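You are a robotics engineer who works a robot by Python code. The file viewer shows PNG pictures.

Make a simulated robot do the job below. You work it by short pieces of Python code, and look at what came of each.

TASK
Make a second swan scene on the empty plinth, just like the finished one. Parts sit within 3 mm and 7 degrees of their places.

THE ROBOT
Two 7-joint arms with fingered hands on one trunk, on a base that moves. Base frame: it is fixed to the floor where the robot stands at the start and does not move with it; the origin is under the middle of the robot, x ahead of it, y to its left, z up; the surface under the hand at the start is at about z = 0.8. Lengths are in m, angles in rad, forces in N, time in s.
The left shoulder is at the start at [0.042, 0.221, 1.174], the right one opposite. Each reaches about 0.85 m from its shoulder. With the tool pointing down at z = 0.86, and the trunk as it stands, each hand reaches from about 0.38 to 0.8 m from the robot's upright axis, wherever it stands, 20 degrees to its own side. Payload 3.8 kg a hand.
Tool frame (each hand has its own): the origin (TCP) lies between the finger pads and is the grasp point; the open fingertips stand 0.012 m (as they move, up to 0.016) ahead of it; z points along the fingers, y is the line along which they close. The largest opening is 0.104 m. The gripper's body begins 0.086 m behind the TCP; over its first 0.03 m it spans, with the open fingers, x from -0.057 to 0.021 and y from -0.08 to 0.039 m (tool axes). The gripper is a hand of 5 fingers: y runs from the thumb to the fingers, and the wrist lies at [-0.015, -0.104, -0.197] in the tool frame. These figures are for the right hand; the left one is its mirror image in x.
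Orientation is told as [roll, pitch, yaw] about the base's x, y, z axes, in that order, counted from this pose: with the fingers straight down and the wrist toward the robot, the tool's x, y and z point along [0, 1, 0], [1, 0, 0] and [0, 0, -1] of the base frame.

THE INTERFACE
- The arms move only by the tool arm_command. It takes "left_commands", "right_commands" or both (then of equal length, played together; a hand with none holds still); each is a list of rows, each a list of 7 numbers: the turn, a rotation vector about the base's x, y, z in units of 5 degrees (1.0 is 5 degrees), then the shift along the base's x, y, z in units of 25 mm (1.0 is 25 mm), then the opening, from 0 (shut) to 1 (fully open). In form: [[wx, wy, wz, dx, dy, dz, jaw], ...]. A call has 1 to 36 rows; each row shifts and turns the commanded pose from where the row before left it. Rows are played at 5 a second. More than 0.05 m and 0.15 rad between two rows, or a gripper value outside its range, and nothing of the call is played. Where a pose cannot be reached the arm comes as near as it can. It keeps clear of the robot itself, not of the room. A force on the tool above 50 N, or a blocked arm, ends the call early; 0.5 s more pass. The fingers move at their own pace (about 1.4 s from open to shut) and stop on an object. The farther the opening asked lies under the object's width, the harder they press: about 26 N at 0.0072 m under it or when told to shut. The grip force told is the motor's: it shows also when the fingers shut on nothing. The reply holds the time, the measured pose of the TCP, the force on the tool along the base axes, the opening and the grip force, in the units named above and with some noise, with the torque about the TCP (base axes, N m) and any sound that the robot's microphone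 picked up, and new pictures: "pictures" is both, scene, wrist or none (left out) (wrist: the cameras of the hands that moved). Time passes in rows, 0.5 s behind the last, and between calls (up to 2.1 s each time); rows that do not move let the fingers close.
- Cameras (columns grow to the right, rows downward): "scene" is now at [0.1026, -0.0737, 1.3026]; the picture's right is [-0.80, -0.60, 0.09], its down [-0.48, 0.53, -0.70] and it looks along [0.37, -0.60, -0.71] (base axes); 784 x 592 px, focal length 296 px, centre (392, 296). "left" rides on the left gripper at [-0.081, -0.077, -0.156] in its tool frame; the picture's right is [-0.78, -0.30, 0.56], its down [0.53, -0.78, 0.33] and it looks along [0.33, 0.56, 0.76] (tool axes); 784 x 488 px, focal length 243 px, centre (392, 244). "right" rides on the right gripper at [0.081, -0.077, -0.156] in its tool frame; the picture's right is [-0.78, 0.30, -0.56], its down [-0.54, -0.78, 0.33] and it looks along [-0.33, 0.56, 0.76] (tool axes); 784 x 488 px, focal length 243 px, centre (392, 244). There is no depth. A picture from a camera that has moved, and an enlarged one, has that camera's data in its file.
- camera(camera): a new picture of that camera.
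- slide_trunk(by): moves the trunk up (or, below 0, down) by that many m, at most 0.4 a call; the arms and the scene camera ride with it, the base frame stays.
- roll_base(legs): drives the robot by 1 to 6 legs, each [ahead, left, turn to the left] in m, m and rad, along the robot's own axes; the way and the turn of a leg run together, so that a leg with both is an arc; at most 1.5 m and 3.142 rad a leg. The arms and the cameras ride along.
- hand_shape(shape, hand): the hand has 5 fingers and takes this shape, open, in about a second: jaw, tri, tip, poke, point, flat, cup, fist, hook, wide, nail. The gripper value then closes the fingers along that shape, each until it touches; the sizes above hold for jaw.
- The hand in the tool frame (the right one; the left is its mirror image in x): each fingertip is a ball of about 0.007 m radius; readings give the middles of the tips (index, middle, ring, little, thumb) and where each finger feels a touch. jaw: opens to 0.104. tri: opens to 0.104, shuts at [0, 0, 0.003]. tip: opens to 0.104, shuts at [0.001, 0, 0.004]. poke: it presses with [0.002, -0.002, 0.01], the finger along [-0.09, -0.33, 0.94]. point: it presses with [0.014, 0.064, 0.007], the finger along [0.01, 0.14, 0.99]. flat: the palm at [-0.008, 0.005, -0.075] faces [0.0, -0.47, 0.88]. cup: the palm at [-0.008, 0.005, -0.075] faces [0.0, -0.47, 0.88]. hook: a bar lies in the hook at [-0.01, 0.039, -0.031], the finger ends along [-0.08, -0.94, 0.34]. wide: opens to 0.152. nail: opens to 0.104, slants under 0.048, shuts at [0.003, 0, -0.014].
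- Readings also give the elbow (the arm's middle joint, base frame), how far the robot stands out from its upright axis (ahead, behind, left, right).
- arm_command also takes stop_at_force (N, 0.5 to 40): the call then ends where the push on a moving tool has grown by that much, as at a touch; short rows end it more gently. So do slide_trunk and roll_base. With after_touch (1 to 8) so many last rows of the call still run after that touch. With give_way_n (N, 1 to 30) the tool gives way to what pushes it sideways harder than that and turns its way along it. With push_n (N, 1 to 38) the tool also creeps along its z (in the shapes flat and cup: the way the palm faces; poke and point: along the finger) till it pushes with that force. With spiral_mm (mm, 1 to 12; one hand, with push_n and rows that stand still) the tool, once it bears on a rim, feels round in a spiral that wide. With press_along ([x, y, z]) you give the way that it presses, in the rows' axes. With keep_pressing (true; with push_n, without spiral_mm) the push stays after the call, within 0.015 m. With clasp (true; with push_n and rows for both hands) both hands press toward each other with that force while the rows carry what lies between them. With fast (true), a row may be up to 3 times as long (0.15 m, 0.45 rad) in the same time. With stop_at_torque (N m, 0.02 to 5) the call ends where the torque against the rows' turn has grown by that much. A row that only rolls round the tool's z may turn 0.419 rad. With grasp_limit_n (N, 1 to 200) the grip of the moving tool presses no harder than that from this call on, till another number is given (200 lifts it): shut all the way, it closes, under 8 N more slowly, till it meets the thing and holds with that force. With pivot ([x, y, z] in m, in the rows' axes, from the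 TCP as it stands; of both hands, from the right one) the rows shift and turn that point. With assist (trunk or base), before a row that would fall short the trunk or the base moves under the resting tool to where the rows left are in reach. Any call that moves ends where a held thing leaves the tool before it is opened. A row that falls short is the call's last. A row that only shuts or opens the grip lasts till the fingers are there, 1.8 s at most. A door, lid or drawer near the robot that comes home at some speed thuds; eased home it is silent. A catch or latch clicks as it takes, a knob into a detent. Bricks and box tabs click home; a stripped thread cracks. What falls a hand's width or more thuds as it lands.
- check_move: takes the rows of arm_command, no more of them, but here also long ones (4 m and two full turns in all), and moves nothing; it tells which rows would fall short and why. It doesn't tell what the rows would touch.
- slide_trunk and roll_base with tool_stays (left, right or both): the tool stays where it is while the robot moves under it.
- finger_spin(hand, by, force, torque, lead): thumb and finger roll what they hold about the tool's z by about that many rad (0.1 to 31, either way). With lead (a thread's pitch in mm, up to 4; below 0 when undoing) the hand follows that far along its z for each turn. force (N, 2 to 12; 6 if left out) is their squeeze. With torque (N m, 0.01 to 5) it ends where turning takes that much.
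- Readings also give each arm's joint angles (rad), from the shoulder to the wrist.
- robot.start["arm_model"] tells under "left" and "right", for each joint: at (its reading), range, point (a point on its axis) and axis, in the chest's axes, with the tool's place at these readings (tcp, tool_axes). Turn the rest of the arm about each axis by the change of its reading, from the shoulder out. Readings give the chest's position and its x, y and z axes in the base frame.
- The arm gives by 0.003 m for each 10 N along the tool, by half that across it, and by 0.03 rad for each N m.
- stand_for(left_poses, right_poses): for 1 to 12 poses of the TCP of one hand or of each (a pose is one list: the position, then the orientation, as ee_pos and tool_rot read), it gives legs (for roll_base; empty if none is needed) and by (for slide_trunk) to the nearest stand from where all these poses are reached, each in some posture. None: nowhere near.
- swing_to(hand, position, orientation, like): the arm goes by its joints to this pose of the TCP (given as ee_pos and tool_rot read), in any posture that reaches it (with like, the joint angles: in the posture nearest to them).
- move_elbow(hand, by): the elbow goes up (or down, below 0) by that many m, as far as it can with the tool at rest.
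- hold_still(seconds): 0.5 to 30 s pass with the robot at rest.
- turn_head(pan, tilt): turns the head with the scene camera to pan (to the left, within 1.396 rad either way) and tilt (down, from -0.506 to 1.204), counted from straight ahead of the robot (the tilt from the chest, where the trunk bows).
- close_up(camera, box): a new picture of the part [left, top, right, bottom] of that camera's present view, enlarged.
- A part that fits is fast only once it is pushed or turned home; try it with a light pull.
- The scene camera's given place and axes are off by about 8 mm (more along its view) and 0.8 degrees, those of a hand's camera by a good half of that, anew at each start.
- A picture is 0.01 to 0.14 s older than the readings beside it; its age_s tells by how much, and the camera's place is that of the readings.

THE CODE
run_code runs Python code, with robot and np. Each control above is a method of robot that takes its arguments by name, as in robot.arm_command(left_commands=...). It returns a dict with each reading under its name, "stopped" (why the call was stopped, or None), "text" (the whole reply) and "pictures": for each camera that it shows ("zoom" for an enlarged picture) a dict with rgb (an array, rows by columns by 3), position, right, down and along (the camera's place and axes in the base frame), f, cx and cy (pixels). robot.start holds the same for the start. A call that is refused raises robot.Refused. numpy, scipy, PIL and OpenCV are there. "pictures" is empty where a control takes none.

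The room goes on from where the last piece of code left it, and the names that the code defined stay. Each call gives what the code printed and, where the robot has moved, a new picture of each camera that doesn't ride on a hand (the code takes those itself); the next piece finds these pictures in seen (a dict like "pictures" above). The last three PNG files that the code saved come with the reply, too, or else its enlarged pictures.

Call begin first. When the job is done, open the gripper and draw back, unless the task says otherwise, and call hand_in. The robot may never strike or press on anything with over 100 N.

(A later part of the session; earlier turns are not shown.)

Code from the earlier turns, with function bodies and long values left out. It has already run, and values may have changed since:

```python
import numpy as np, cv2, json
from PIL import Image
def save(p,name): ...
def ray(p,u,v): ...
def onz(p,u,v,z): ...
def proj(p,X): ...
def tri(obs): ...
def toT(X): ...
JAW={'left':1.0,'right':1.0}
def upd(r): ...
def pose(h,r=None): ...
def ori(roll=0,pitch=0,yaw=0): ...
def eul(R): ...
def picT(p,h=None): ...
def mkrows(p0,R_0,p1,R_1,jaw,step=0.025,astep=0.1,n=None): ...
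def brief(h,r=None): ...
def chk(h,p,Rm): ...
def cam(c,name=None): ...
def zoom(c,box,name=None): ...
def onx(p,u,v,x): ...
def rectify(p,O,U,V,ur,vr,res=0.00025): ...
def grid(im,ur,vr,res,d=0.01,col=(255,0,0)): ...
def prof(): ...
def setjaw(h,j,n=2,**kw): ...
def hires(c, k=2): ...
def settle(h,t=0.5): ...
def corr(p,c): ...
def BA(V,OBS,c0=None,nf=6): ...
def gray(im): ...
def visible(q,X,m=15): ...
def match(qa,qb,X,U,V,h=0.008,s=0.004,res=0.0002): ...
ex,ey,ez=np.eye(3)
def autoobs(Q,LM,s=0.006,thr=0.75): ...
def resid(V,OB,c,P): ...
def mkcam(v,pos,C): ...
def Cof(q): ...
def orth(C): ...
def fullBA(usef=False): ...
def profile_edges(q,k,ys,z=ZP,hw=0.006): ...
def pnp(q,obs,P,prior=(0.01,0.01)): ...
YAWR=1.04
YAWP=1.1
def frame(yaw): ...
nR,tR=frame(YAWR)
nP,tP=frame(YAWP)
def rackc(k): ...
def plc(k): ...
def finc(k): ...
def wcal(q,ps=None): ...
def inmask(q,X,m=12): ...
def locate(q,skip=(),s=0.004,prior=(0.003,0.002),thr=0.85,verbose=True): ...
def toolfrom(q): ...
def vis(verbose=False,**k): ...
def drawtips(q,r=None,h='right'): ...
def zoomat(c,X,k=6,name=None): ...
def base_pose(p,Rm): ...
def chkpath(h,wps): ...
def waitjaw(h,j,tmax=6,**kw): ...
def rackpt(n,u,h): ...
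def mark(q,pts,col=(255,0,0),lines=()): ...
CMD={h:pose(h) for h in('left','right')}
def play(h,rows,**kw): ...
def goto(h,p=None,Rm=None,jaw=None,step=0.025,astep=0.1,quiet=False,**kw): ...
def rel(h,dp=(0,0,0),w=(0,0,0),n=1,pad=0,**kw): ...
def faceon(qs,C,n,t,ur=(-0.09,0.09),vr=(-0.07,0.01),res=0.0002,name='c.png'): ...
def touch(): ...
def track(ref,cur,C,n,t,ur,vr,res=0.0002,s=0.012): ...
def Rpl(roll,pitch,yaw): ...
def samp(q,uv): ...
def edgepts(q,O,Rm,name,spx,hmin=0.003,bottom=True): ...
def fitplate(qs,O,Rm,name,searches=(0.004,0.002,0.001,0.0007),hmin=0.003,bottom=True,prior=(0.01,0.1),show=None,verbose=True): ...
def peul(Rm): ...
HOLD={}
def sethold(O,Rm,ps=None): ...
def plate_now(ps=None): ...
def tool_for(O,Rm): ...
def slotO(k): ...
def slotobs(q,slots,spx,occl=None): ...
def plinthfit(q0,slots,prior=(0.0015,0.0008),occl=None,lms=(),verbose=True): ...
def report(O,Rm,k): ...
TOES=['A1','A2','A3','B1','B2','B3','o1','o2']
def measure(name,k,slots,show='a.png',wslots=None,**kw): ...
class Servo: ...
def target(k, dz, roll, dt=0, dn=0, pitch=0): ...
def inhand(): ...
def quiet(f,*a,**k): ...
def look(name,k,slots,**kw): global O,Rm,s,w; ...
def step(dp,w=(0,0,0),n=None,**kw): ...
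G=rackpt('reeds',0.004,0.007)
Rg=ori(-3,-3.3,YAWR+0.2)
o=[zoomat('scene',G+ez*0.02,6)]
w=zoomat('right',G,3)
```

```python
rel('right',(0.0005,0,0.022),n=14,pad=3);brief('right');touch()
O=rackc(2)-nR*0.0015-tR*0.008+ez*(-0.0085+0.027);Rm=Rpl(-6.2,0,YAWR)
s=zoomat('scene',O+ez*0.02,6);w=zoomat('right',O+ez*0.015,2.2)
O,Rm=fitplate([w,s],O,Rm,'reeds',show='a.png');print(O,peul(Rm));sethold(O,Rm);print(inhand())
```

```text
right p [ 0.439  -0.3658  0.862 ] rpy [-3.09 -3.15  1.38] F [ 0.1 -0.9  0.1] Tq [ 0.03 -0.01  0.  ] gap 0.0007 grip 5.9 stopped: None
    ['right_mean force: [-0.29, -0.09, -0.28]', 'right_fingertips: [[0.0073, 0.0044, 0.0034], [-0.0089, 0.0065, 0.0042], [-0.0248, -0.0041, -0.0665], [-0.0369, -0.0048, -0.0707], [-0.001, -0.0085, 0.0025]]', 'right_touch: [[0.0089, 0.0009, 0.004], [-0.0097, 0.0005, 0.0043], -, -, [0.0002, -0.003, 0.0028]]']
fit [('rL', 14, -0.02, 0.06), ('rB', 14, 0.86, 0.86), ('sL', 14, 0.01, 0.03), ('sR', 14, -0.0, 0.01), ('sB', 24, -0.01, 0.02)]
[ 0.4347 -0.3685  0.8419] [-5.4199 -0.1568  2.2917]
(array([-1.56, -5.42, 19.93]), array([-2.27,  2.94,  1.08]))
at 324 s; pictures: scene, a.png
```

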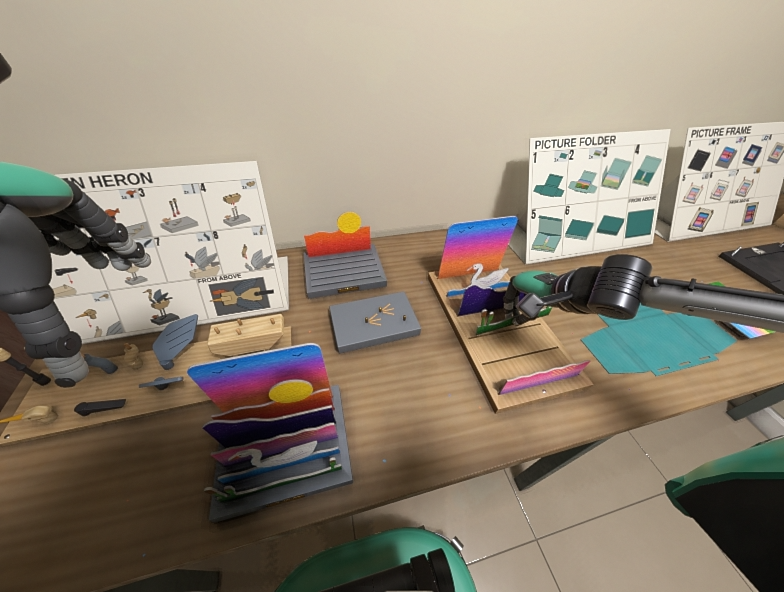

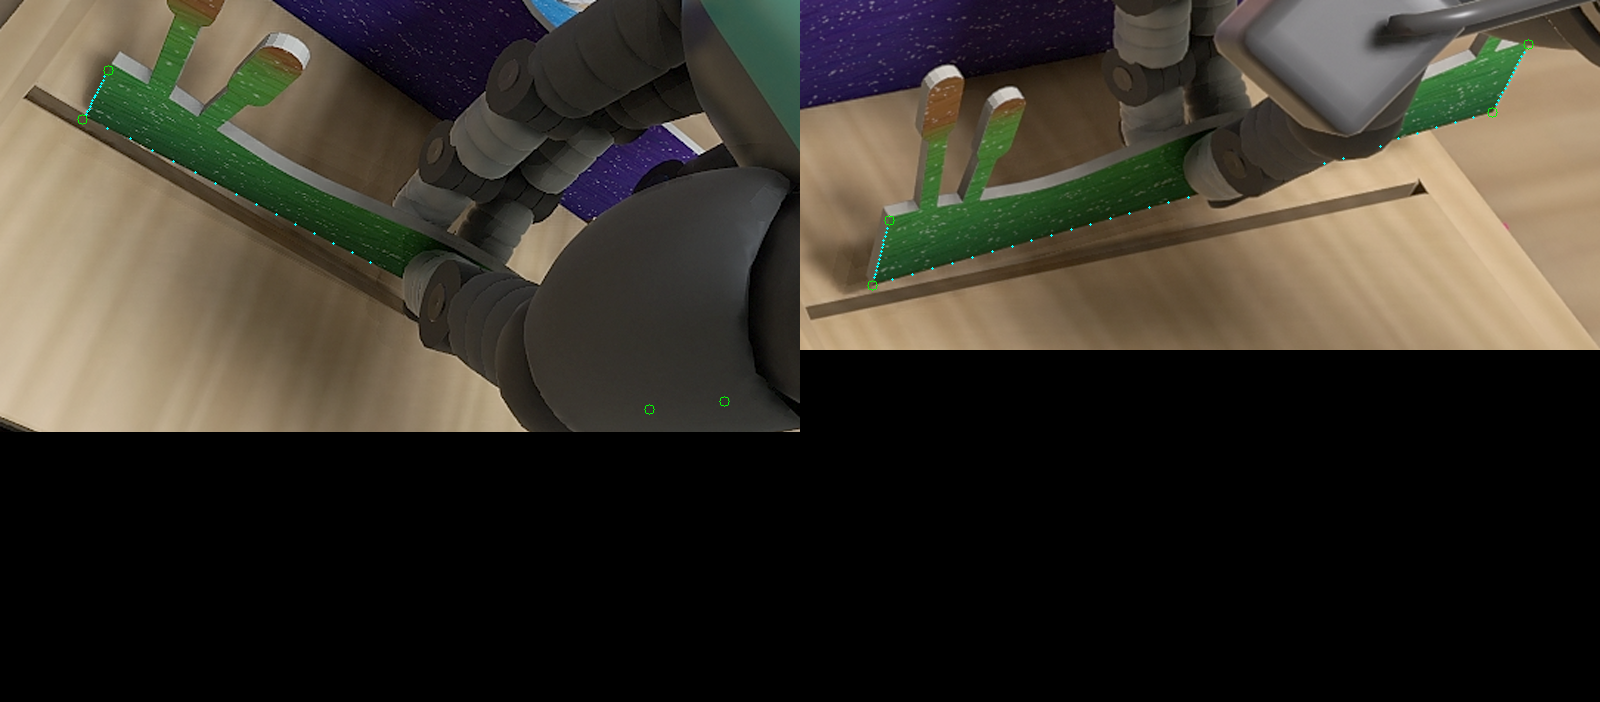

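```python
p,Rt=CMD['right']
pH,RH=tool_for(*target(0,0.012,-3.5,-0.003));print(pH,eul(RH))
W=[([0.44,-0.365,0.94],Rt),([0.46,-0.17,0.94],RH),([0.60,pH[1],0.92],RH),(pH+ez*0.03,RH),(pH,RH)]
t=chkpath('right',W);print(t)
if t.startswith('every'):
    for i,(p,Rt) in enumerate(W):
        r=goto('right',p,Rt,step=0.012 if i<4 else 0.006)
        if r['stopped']:break
    touch()
    SV=Servo();look('reeds',0,range(5));print(inhand())
```

```text
[ 0.6525 -0.0644  0.8583] [-1.1743 -2.9621  0.0837]
every row is in reach
right p [ 0.4393 -0.3638  0.9412] rpy [-3.09 -3.15  1.26] F [ 0.4 -0.   0.6] Tq [-0.01  0.    0.01] gap 0.0006 grip 6.5 stopped: None
right p [ 0.4597 -0.1702  0.9396] rpy [-0.97 -3.04  0.  ] F [ 0.2  0.7 -0.3] Tq [-0.02 -0.03  0.  ] gap 0.0 grip 6.0 stopped: None
right p [ 0.6013 -0.0645  0.9191] rpy [-0.97 -3.04  0.  ] F [ 0.5 -0.4  0.3] Tq [0.01 0.02 0.01] gap 0.0 grip 5.5 stopped: None
right p [ 0.6531 -0.0637  0.8902] rpy [-0.97 -2.92  0.11] F [-0.5 -0.4 -0.2] Tq [0.01 0.02 0.03] gap 0.0 grip 6.1 stopped: None
right p [ 0.6539 -0.0643  0.8594] rpy [-0.97 -3.04  0.17] F [ 0.3  0.1 -0.1] Tq [-0.    0.01 -0.03] gap 0.0 grip 6.0 stopped: None
    ['right_fingertips: [[0.0073, 0.0044, 0.0034], [-0.0089, 0.0065, 0.0042], [-0.0248, -0.0041, -0.0665], [-0.0369, -0.0048, -0.0707], [-0.0013, -0.0076, 0.0029]]', 'right_touch: [[0.0078, 0.0004, 0.0043], [-0.0096, 0.0011, 0.0044], -, -, [-0.0007, -0.0016, 0.0027]]']
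   fit [('rL', 14, -0.0, 0.03), ('rB', 14, 0.01, 0.03), ('sL', 14, 0.05, 0.09), ('sR', 14, 0.02, 0.04), ('sB', 31, -0.0, 0.05)]
 foot L (dn,dt,dz) [-0.31 -3.37 10.64]  R [ 4.64 -2.94 21.37]  rpy [-3.85  1.81  1.65]
(array([-1.87, -4.3 , 21.86]), array([-2.79,  4.81,  2.76]))
at 336 s; pictures: scene, a.png
```

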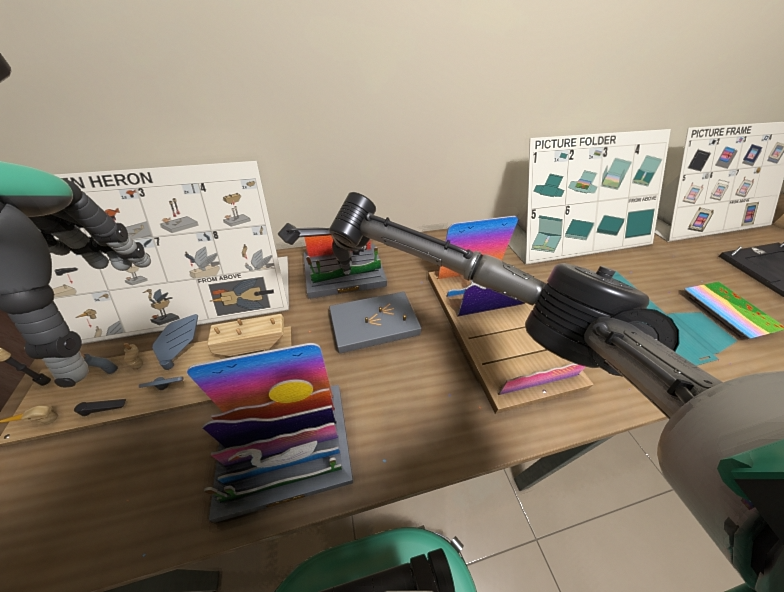

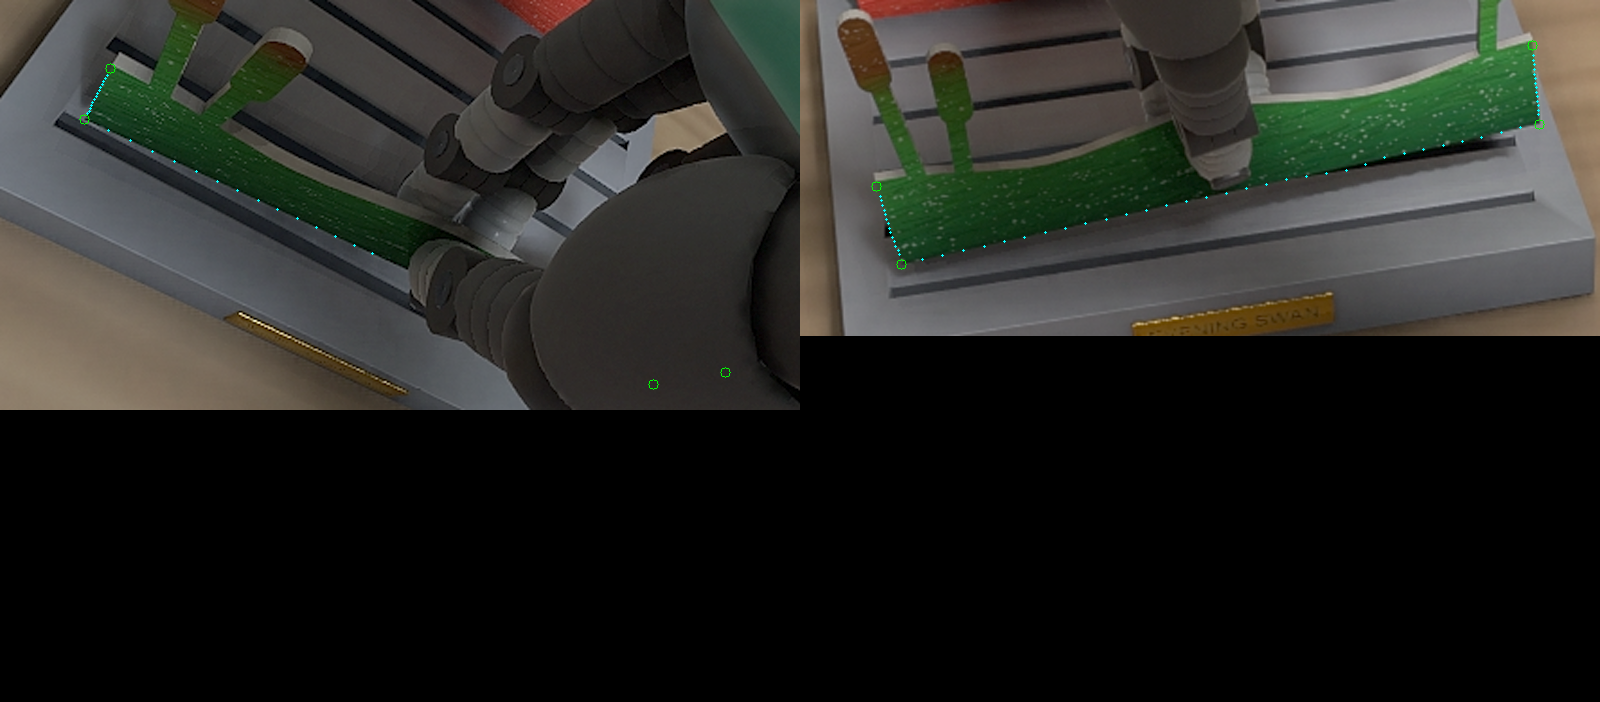

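```python
def tg(k,dz,roll,dt=0,dn=0,pg=0.5): return target(k,dz,roll,dt,dn,pitch=(1-pg)*peul(SV.R)[1])
SV.go(*tg(0,0.005,-3.5,-0.003));o=look('reeds',0,range(5));print(inhand())
SV.go(*tg(0,0.003,-3.5,-0.003));o=look('reeds',0,range(5));print(inhand())
```

```text
cmd [-2.45 -0.08 -6.08] [ 0.38 -0.89 -1.66] F [-0.03 -0.67 -0.51] stopped None
   fit [('rL', 14, 0.05, 0.08), ('rB', 14, -0.0, 0.07), ('sL', 14, -0.09, 0.09), ('sR', 14, 0.0, 0.02), ('sB', 31, -0.01, 0.04)]
 foot L (dn,dt,dz) [ 2.01 -3.08  4.27]  R [-4.87 -2.51 15.77]  rpy [-4.12  1.16 -2.55]
(array([-1.42, -4.7 , 22.01]), array([-3.37,  5.04,  0.36]))
cmd [ 0.62 -0.42 -1.95] [ 0.62 -0.58  2.54] F [ 0.62  0.33 -0.41] stopped None
   fit [('rL', 14, 0.02, 0.04), ('rB', 14, -0.05, 0.17), ('sL', 14, -0.04, 0.08), ('sR', 14, -0.01, 0.01), ('sB', 31, 0.0, 0.06)]
 foot L (dn,dt,dz) [-0.9  -3.16  2.43]  R [-0.16 -2.87 11.95]  rpy [-3.41  1.13  0.2 ]
(array([-1.46, -4.74, 22.08]), array([-3.28,  5.4 ,  0.32]))
at 339 s; pictures: scene, a.png
```

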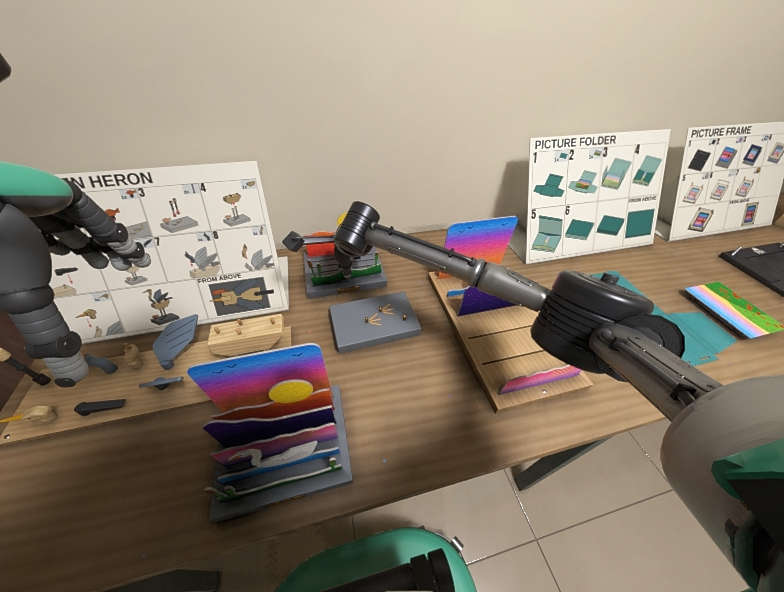

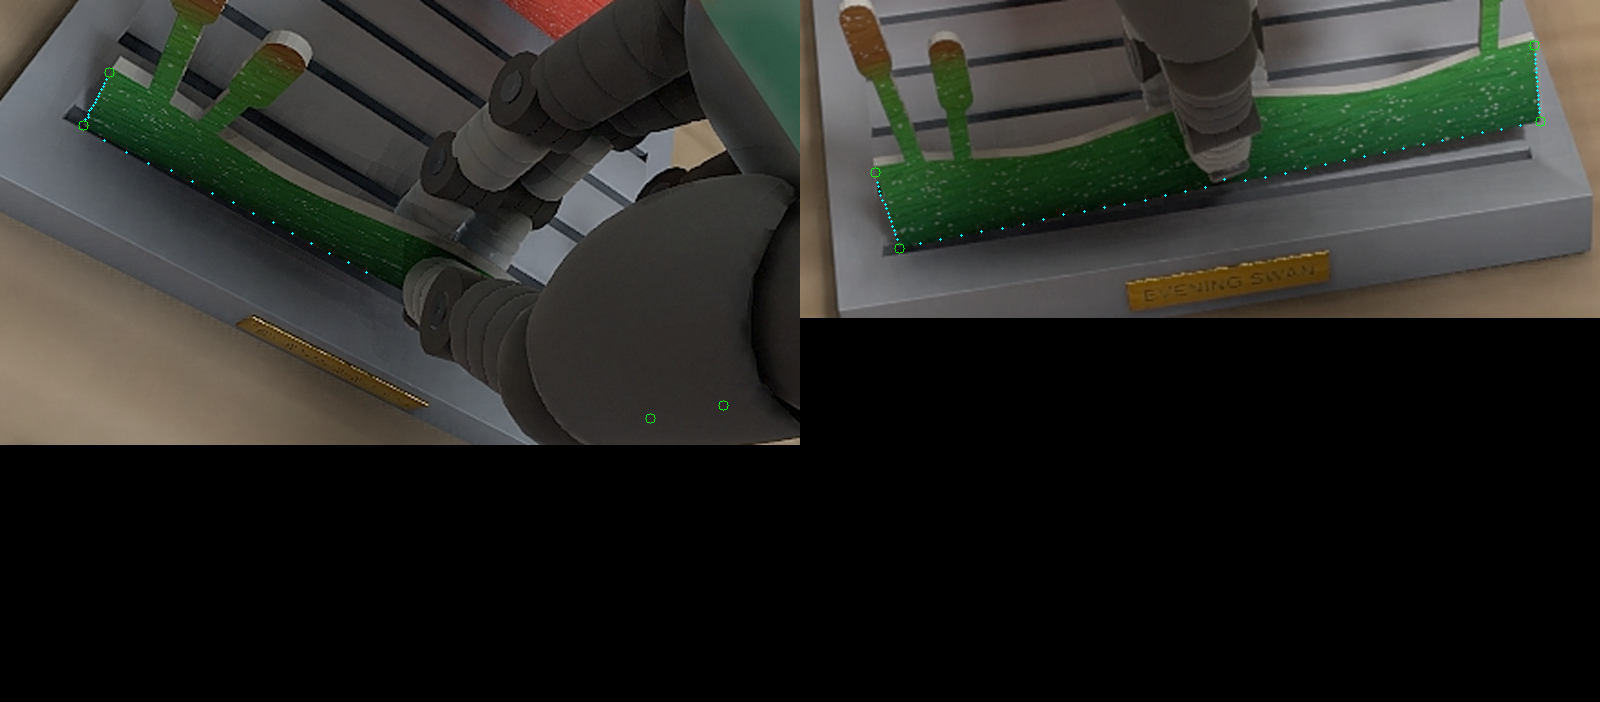

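```python
SV.go(*tg(0,-0.002,-3.4,-0.003,pg=0),stop_at_force=3);o=look('reeds',0,range(5),hmin=0.005);print(inhand())
```

```text
cmd [ 0.25  0.04 -4.86] [ 0.01  0.   -0.2 ] F [0.03 0.09 0.26] stopped None
   fit [('rL', 14, -0.06, 0.07), ('rB', 14, 0.01, 0.12), ('sL', 14, 0.02, 0.03), ('sR', 14, 0.0, 0.02), ('sB', 31, 0.02, 0.17)]
 foot L (dn,dt,dz) [ 0.11 -2.54 -2.28]  R [-0.07 -2.28  6.85]  rpy [-3.27 -0.08 -0.06]
(array([-1.59, -4.65, 22.4 ]), array([-3.11,  4.32,  0.11]))
at 341 s; pictures: scene, a.png
```

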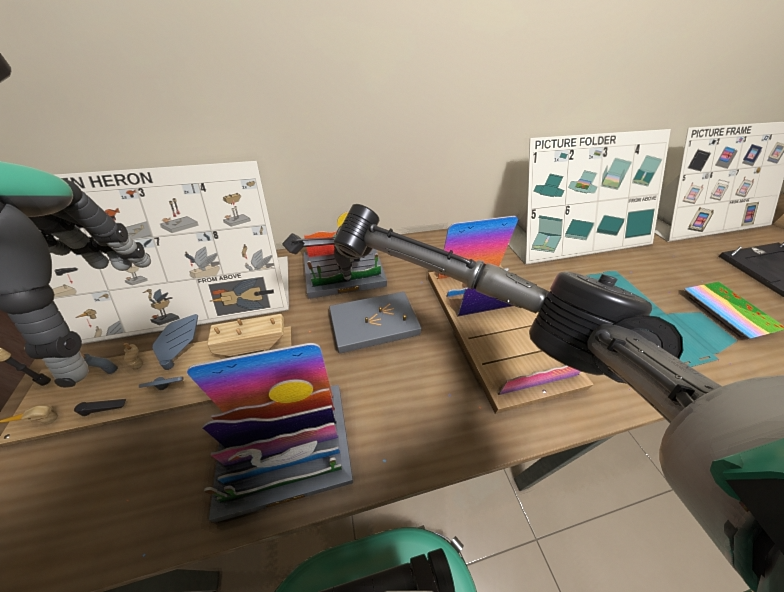

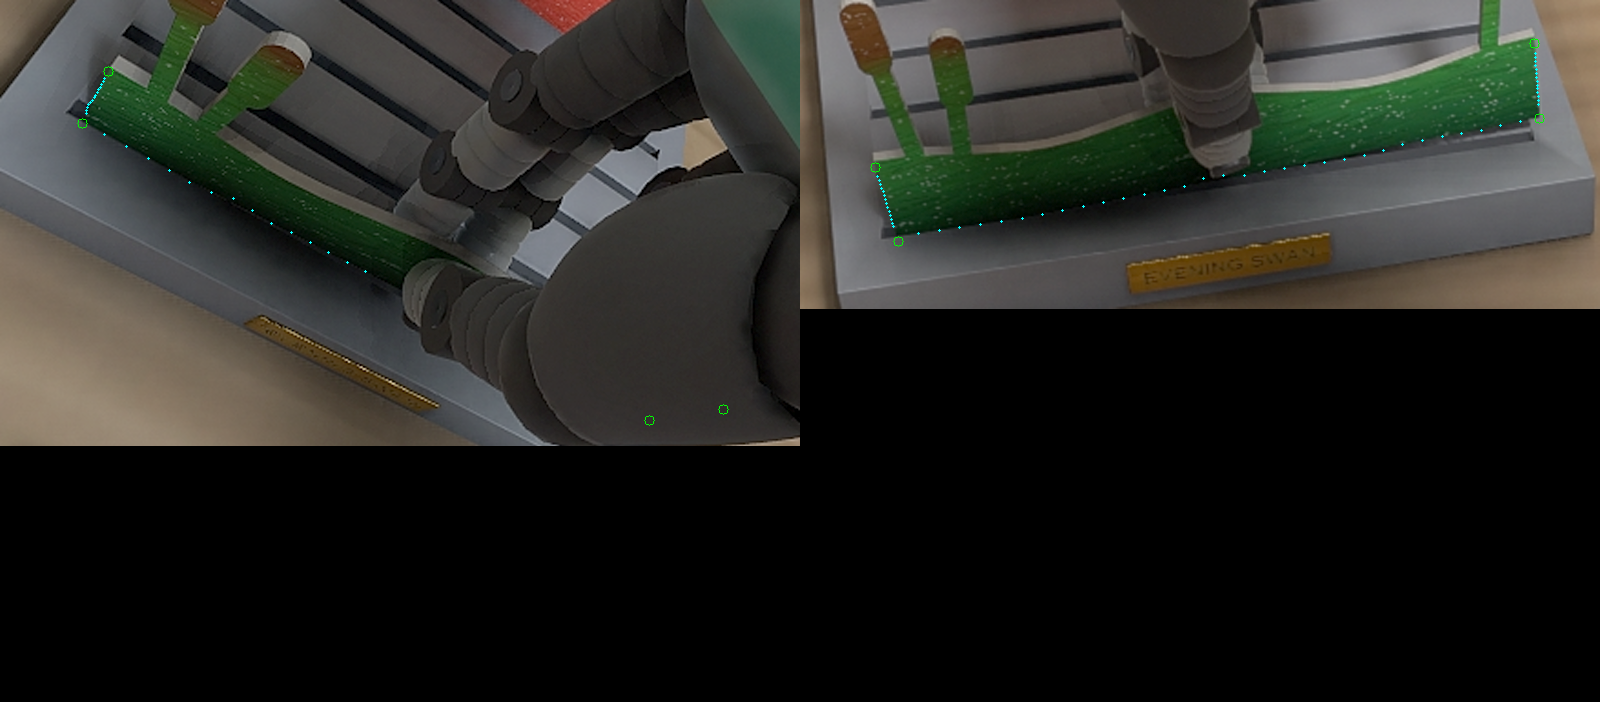

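```python
SV.go(*tg(0,-0.004,-3.0,0.0003,pg=0),stop_at_force=3)
def sview(k,slots,h=0.02): return plinthfit(zoomat('scene',plc(k)+[-0.02,0,h],6),slots,prior=(0.002,0.002),lms=TOES,verbose=False)
o=[sview(0,range(5))]
SV.R=Rpl(-3.0,0,YAWP);SV.Rt=SV.R@HOLD['R'].T
SV.go(*target(0,-0.005,0.0,0.0003),n=8,stop_at_force=3)
o.append(sview(0,range(5)));brief('right');touch()
faceon(o,plc(0),nP,tP,vr=(-0.07,0.01));
w=zoomat('right',plc(0),2.2,'a.png')
```

```text
cmd [-0.19  3.16 -2.22] [0.27 0.01 0.06] F [0.34 0.33 0.28] stopped None
cmd [ 0.06 -1.19 -5.14] [3.   0.06 0.  ] F [ 0.77  0.09 -0.49] stopped None
right p [ 0.6508 -0.0614  0.8392] rpy [ 3.15 -4.13  0.4 ] F [ 1.4 -0.3  0.1] Tq [ 0.   -0.01 -0.01] gap 0.0 grip 6.0 stopped: None
    ['right_mean force: [0.73, -0.25, -0.49]', 'right_fingertips: [[0.0092, 0.0055, 0.004], [-0.0085, 0.0049, 0.0043], [-0.0248, -0.0041, -0.0665], [-0.0369, -0.0048, -0.0707], [-0.0006, -0.0079, 0.0029]]', 'right_touch: [[0.0089, 0.0, 0.0037], [-0.009, 0.0001, 0.0031], -, -, [-0.0002, -0.0026, 0.0028]]']
at 344 s; pictures: scene, c.png, a.png
```

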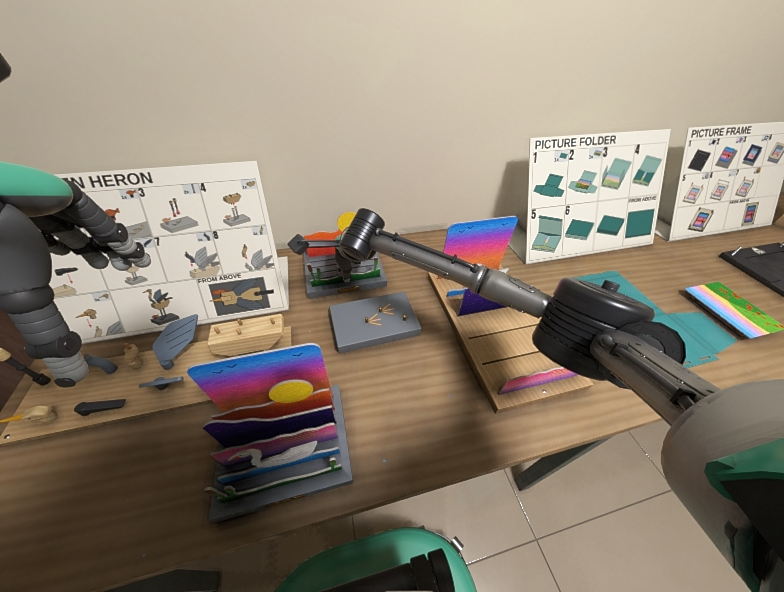

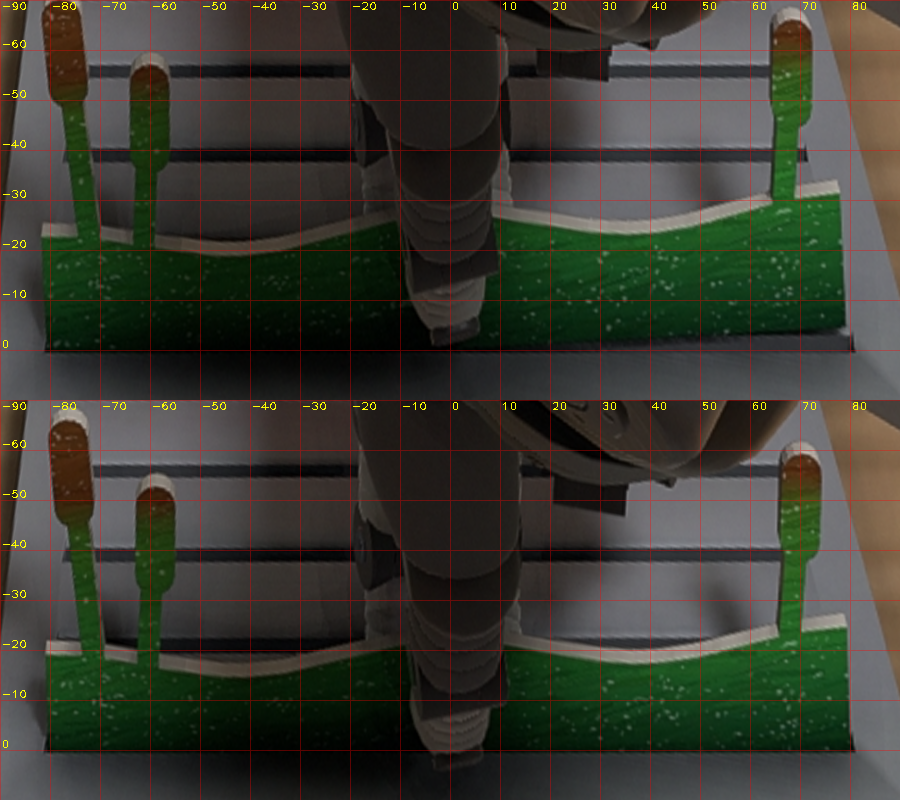

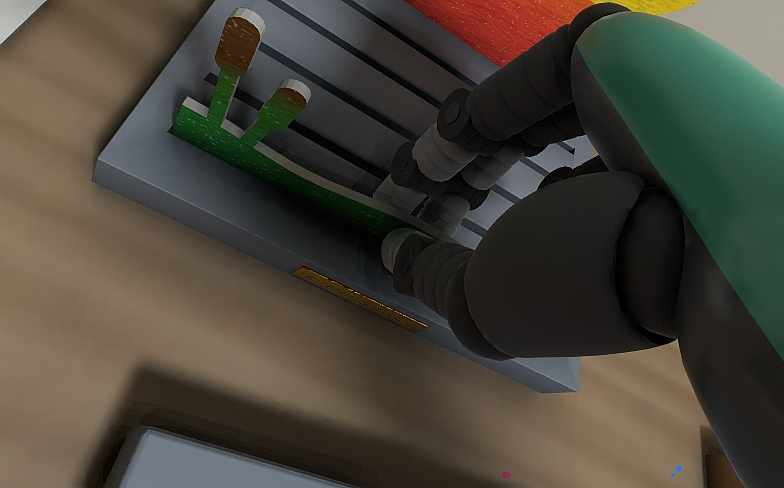

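```python
step((0,-0.6,-3.5),(1.5,0,0),n=7,stop_at_force=2.5);brief('right');touch()
o=[sview(0,range(5))]
waitjaw('right',0.09)
rel('right',(0,0,0.025),n=8,stop_at_force=3);rel('right',(0,0,0.06),n=4);brief('right')
o.append(sview(0,range(1,5)))
o.append(plinthfit(zoomat('right',plc(1),2,'a.png'),range(1,5)))
faceon(o,plc(0),nP,tP,vr=(-0.07,0.01));
```

```text
step [ 0.  -0.6 -3.5] (1.5, 0, 0) F [ 0.37 -0.26 -0.01] stopped None
right p [ 0.6506 -0.0628  0.835 ] rpy [ 4.47 -4.7   0.29] F [-0.3  0.5 -0.8] Tq [-0.01  0.    0.  ] gap 0.0 grip 5.8 stopped: None
    ['right_mean force: [0.22, -0.4, -0.01]', 'right_fingertips: [[0.0092, 0.0055, 0.004], [-0.0083, 0.0063, 0.0042], [-0.0248, -0.0041, -0.0665], [-0.0369, -0.0048, -0.0707], [0.0005, -0.0086, 0.0035]]', 'right_touch: [[0.0086, -0.0001, 0.0038], [-0.0081, -0.0002, 0.0029], -, -, [0.0004, -0.0033, 0.0025]]']
gap 0.0092 grip 0.0 tips [[9.5, 11.5, 3.6], [-7.9, 12.4, 4.8], [-24.9, -7.1, -54.7], [-36.5, -9.5, -61.9], [-0.7, -13.0, 2.9]]
right p [ 0.6511 -0.0632  0.9203] rpy [ 4.47 -4.7   0.29] F [-0.3 -0.4  0.2] Tq [ 0.02 -0.01 -0.02] gap 0.0092 grip 0.1 stopped: None
 loc right lines 30 ends 4 lms 0 c [ 0.37  0.04 -0.62  0.11 -0.09 -0.39] med mm 0.022
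at 352 s; pictures: scene, a.png, c.png
```

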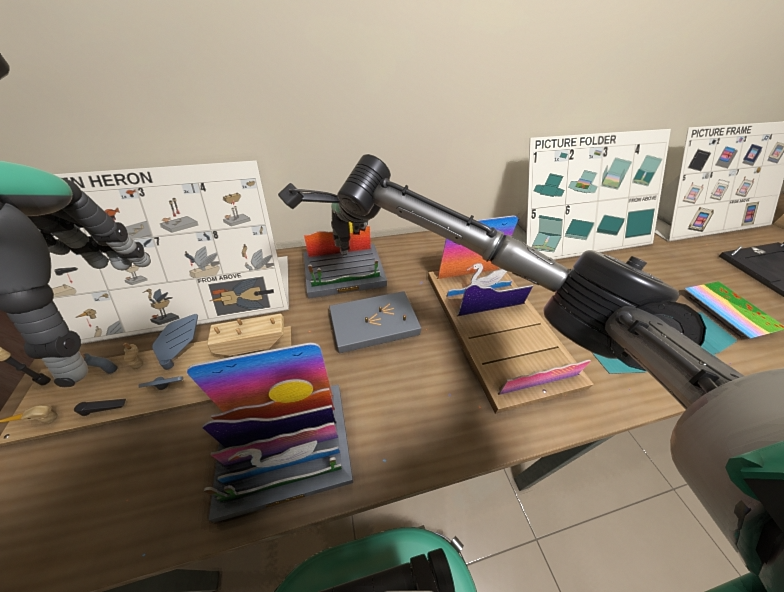

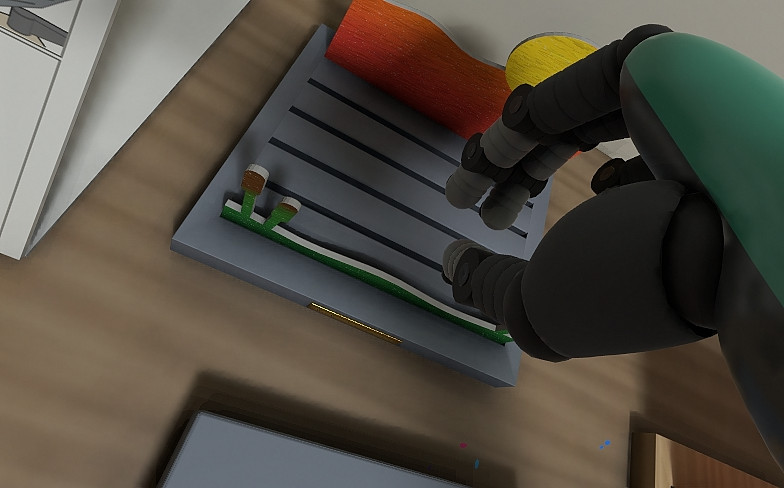

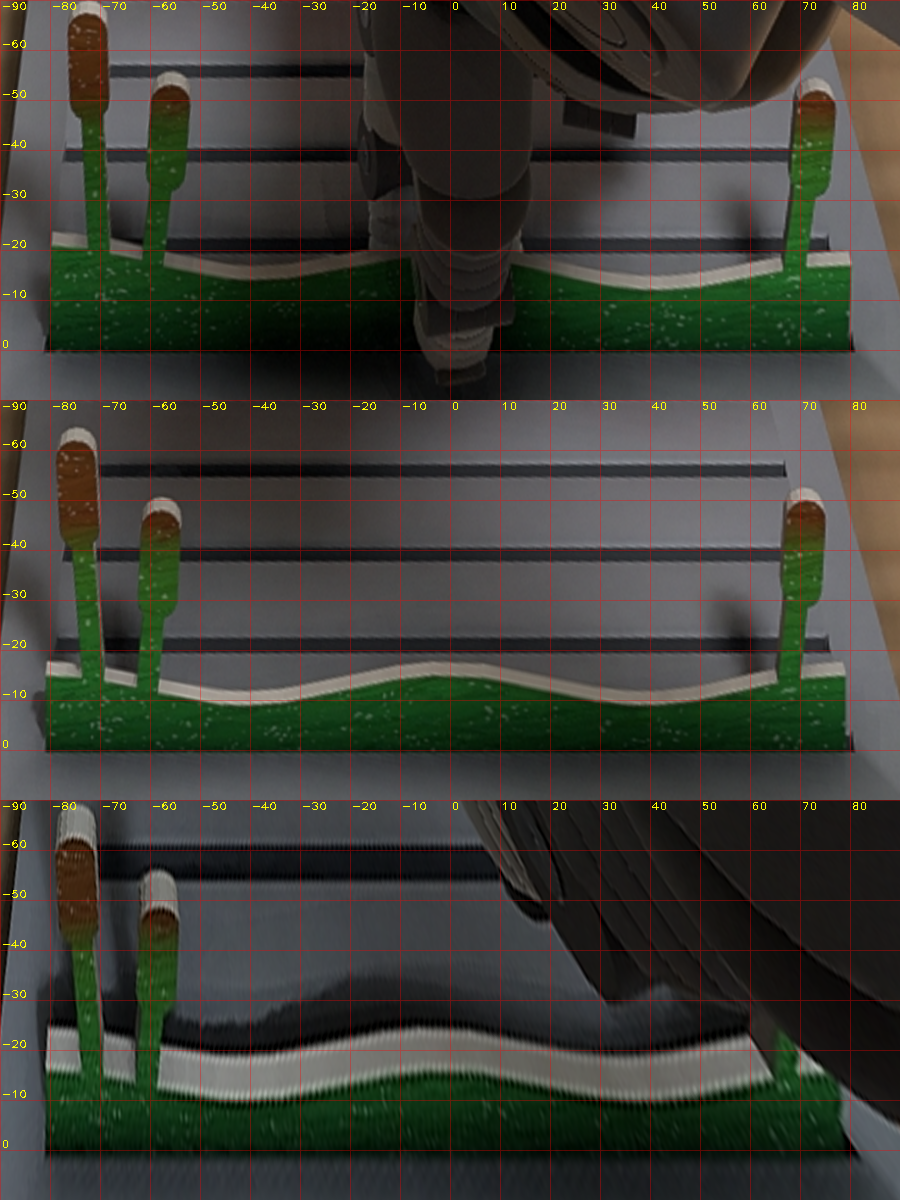

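```python
PIN=np.array([0.0,-0.0008,0.0033])
Rg=ori(0,-3.8,YAWR-0.5)
G=rackpt('swan',0.021,0.039);Tg=G-Rg@PIN;print(Tg)
W=[([0.555,-0.15,1.0],Rg),([Tg[0]-0.003,Tg[1],1.0],Rg),(Tg+ez*0.035,Rg)]
t=chkpath('right',W+[(Tg,Rg)]);print(t)
waitjaw('right',0.13)
if t.startswith('every'):
    for i,(p,Rt) in enumerate(W):
        r=goto('right',p,Rt,step=0.025 if i<2 else 0.008,**({'stop_at_force':3} if i==2 else {}))
        if r['stopped']:break
w=zoomat('right',G,2.2);s=zoomat('scene',G+ez*0.02,6)
faceon([s,w],rackc(4),nR,tR,vr=(-0.09,0.01))
w['rgb']=drawtips(w);Image.fromarray(mark(w,[G-nR*0.0015])).save('a.png');s['rgb']=drawtips(s);Image.fromarray(mark(s,[G-nR*0.0015])).save('b.png')
```

```text
[ 0.5599 -0.3797  0.8619]
every row is in reach
gap 0.0121 grip 0.0 tips [[9.2, 14.1, 4.4], [-7.8, 14.1, 3.8], [-24.9, -7.1, -54.7], [-36.5, -9.5, -61.9], [0.0, -14.2, 2.8]]
right p [ 0.556  -0.1493  0.9991] rpy [-0.11 -3.78  0.46] F [-0.4 -0.2  0. ] Tq [ 0.02 -0.01  0.01] gap 0.0121 grip 0.0 stopped: None
right p [ 0.5559 -0.3785  0.9996] rpy [ 0.06 -3.72  0.46] F [-0.4 -0.2 -0.8] Tq [ 0.01 -0.03  0.04] gap 0.0121 grip 0.0 stopped: None
right p [ 0.5603 -0.3789  0.8984] rpy [-0.06 -3.72  0.46] F [-0.  -0.2  0.3] Tq [ 0.01  0.   -0.03] gap 0.0121 grip 0.0 stopped: None
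at 363 s; pictures: scene, c.png, a.png, b.png
```

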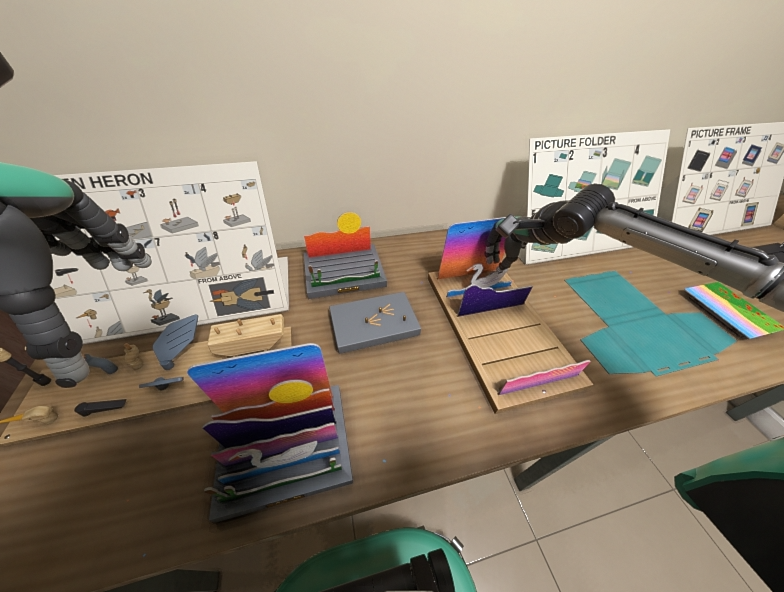

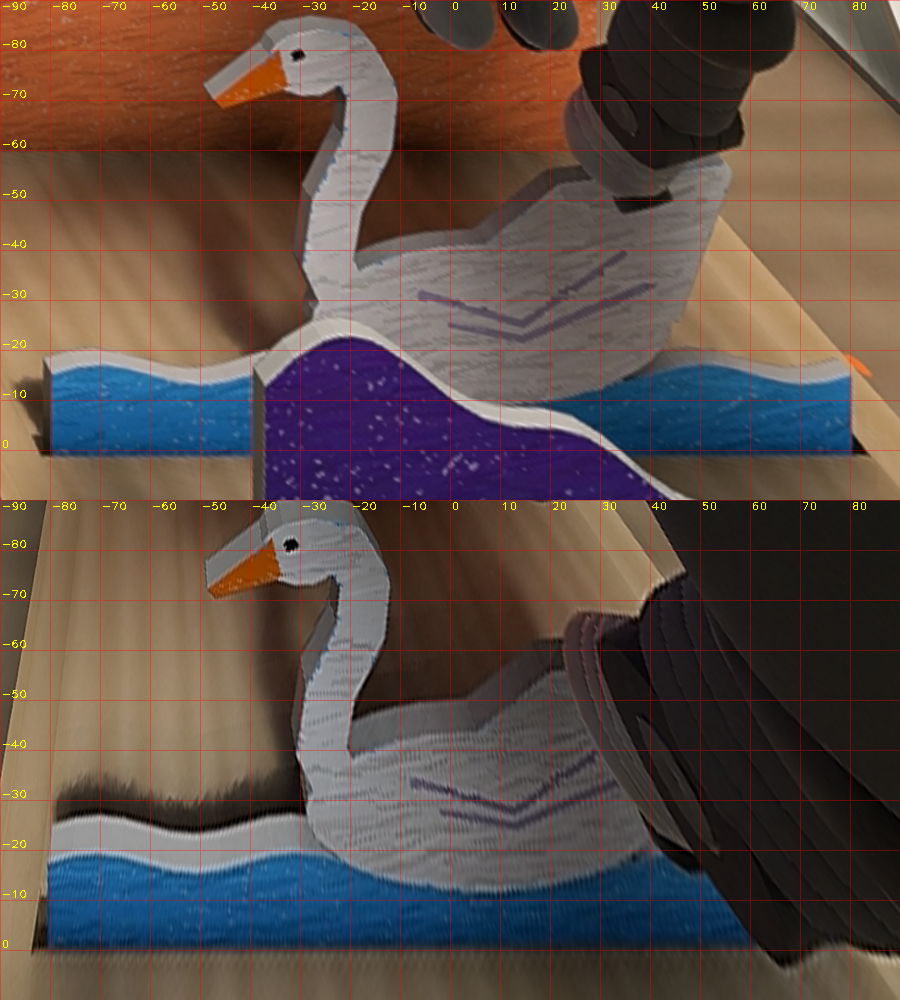

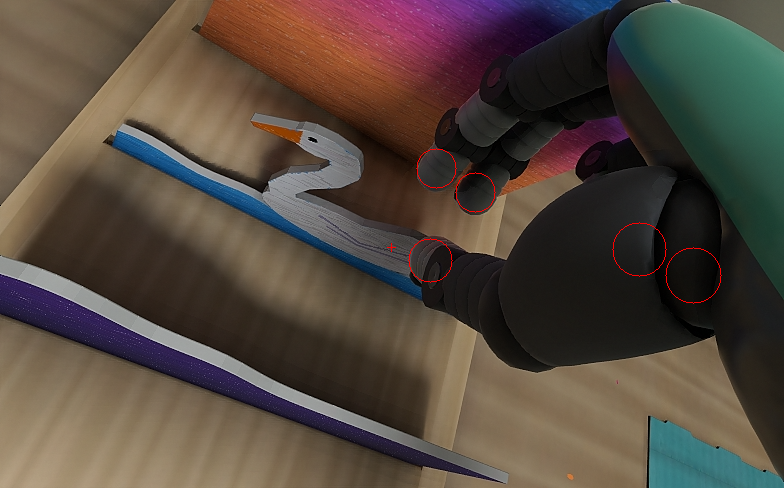

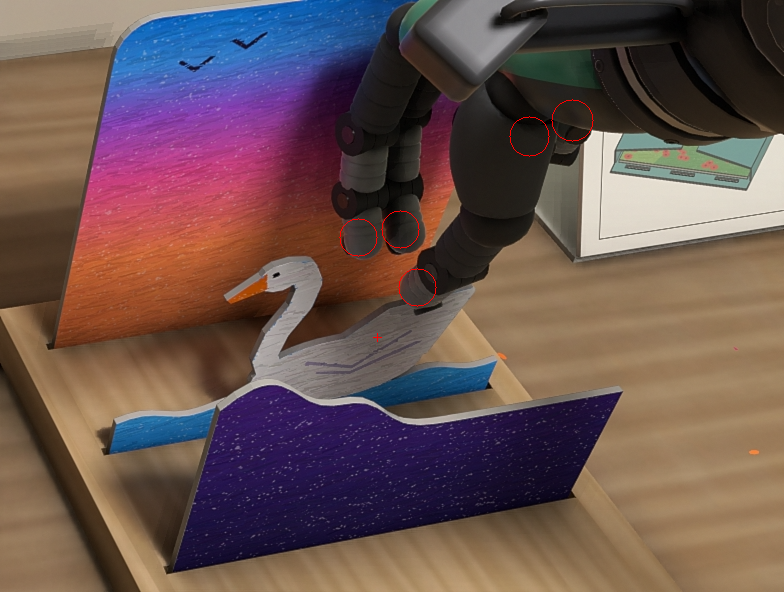

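```python
G=rackpt('swan',0.021,0.035);Tg=G-Rg@PIN
goto('right',Tg,Rg,step=0.005,stop_at_force=3);touch()
def close(lim=6):
    setjaw('right',0.07,3)
    JAW['right']=0.0
    play('right',[[0,0,0,0,0,0,0.0]]*8,grasp_limit_n=lim)
    play('right',[[0,0,0,0,0,0,0.0]]*5);brief('right');touch()
close(6)
o=[zoomat('scene',G,6)]
rel('right',(0,0,0.005),n=6,pad=3);brief('right');touch()
o.append(zoomat('scene',G,6))
faceon(o,rackc(4),nR,tR,vr=(-0.1,0.01));
```

```text
right p [ 0.5588 -0.3783  0.8575] rpy [-0.06 -3.84  0.46] F [-0.3 -1.  -0.4] Tq [ 0.02 -0.01  0.03] gap 0.0121 grip 0.0 stopped: None
    ['right_fingertips: [[0.0092, 0.0141, 0.0044], [-0.0078, 0.0141, 0.0038], [-0.0249, -0.0071, -0.0547], [-0.0365, -0.0095, -0.0619], [0.0003, -0.015, 0.0038]]']
right p [ 0.5594 -0.3782  0.8572] rpy [ 0.06 -3.78  0.4 ] F [-0.3  0.5  0.2] Tq [ 0.04 -0.   -0.04] gap 0.0 grip 6.3 stopped: None
    ['right_mean force: [0.35, -0.24, 0.18]', 'right_fingertips: [[0.0092, 0.0039, 0.005], [-0.0097, 0.0061, 0.0042], [-0.0255, -0.0056, -0.065], [-0.0368, -0.0063, -0.0705], [-0.0006, -0.0092, 0.0035]]', 'right_touch: [[0.0096, 0.0, 0.0055], [-0.009, 0.0, 0.0024], -, -, [0.0011, -0.0038, 0.0033]]']
right p [ 0.5589 -0.3801  0.8642] rpy [ 0.06 -3.78  0.4 ] F [0.5 0.3 0.1] Tq [-0.01  0.02 -0.06] gap 0.0 grip 6.2 stopped: None
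    ['right_mean force: [0.35, 0.25, 0.07]', 'right_fingertips: [[0.0092, 0.0039, 0.005], [-0.0097, 0.0061, 0.0042], [-0.0255, -0.0056, -0.065], [-0.0368, -0.0063, -0.0705], [-0.0006, -0.0092, 0.0035]]', 'right_touch: [[0.0088, 0.0005, 0.0044], [-0.0094, -0.0001, 0.0026], -, -, [-0.0008, -0.0026, 0.0027]]']
at 371 s; pictures: scene, c.png
```

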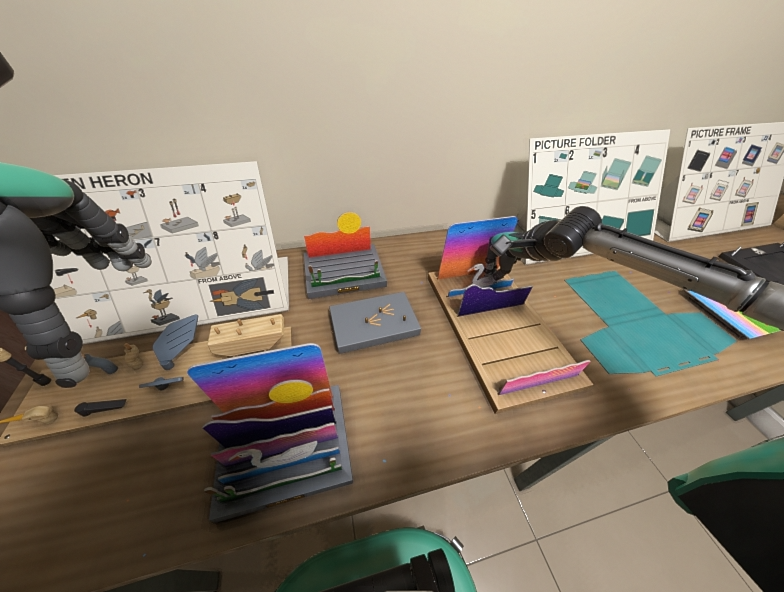

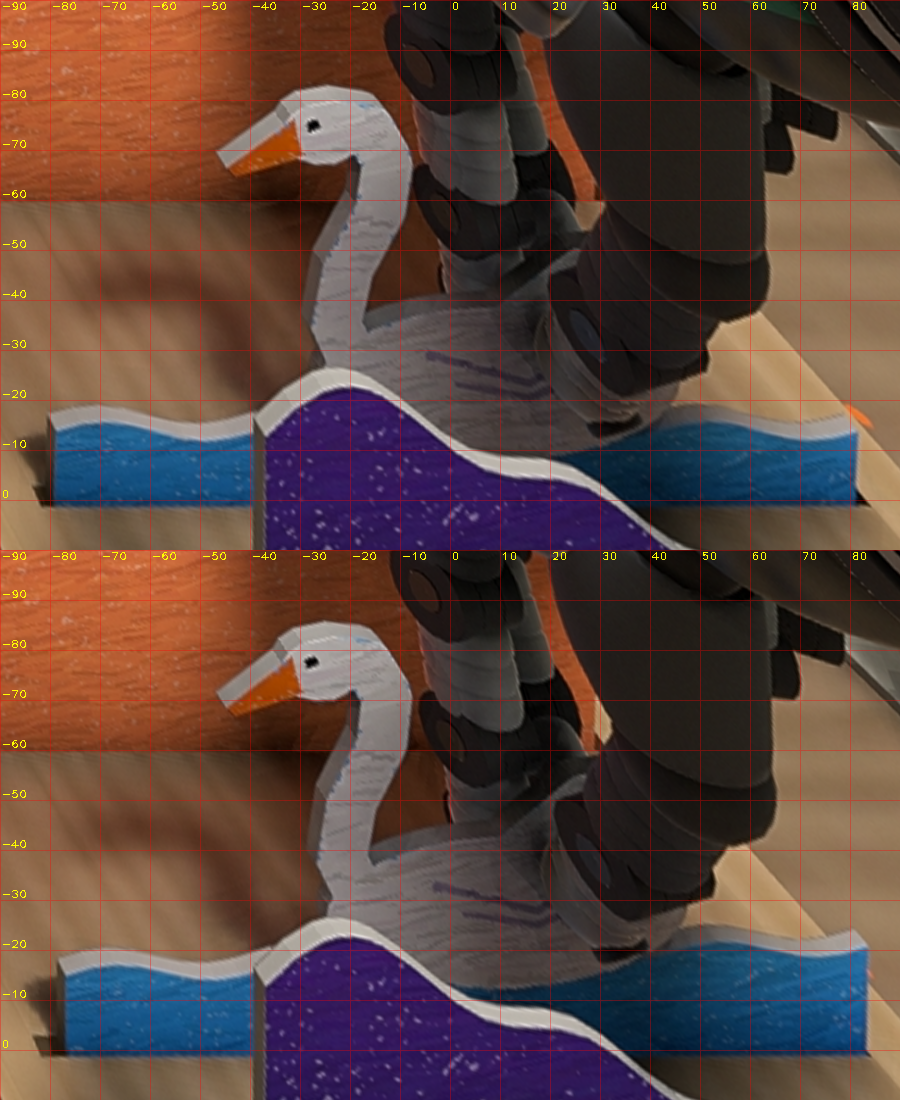

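```python
rel('right',(0.0015,0.001,0.005),n=6,pad=3);brief('right')
o=[zoomat('scene',G,6)]
rel('right',(0,0,0.02),n=14,pad=3);brief('right');touch()
o.append(zoomat('scene',G+ez*0.02,6))
faceon(o,rackc(4),nR,tR,vr=(-0.12,0.01),res=0.00025);
w=zoomat('right',G+ez*0.01,2.2,'a.png')
```

```text
right p [ 0.5603 -0.3797  0.8682] rpy [ 0.06 -3.78  0.4 ] F [-0.5 -0.9 -0.8] Tq [-0.05 -0.01 -0.06] gap 0.0 grip 5.9 stopped: None
right p [ 0.5616 -0.3785  0.8872] rpy [-0.   -3.72  0.4 ] F [-0.   0.8  0.4] Tq [-0.02 -0.01 -0.02] gap 0.0 grip 6.1 stopped: None
    ['right_mean force: [0.38, -0.14, -0.2]', 'right_fingertips: [[0.0097, 0.0052, 0.0054], [-0.0086, 0.007, 0.0041], [-0.0249, -0.005, -0.066], [-0.0368, -0.0063, -0.0705], [0.0005, -0.0087, 0.0034]]', 'right_touch: [[0.0095, 0.0005, 0.0043], [-0.0088, 0.0007, 0.0041], -, -, [0.0005, -0.002, 0.004]]']
at 377 s; pictures: scene, c.png, a.png
```

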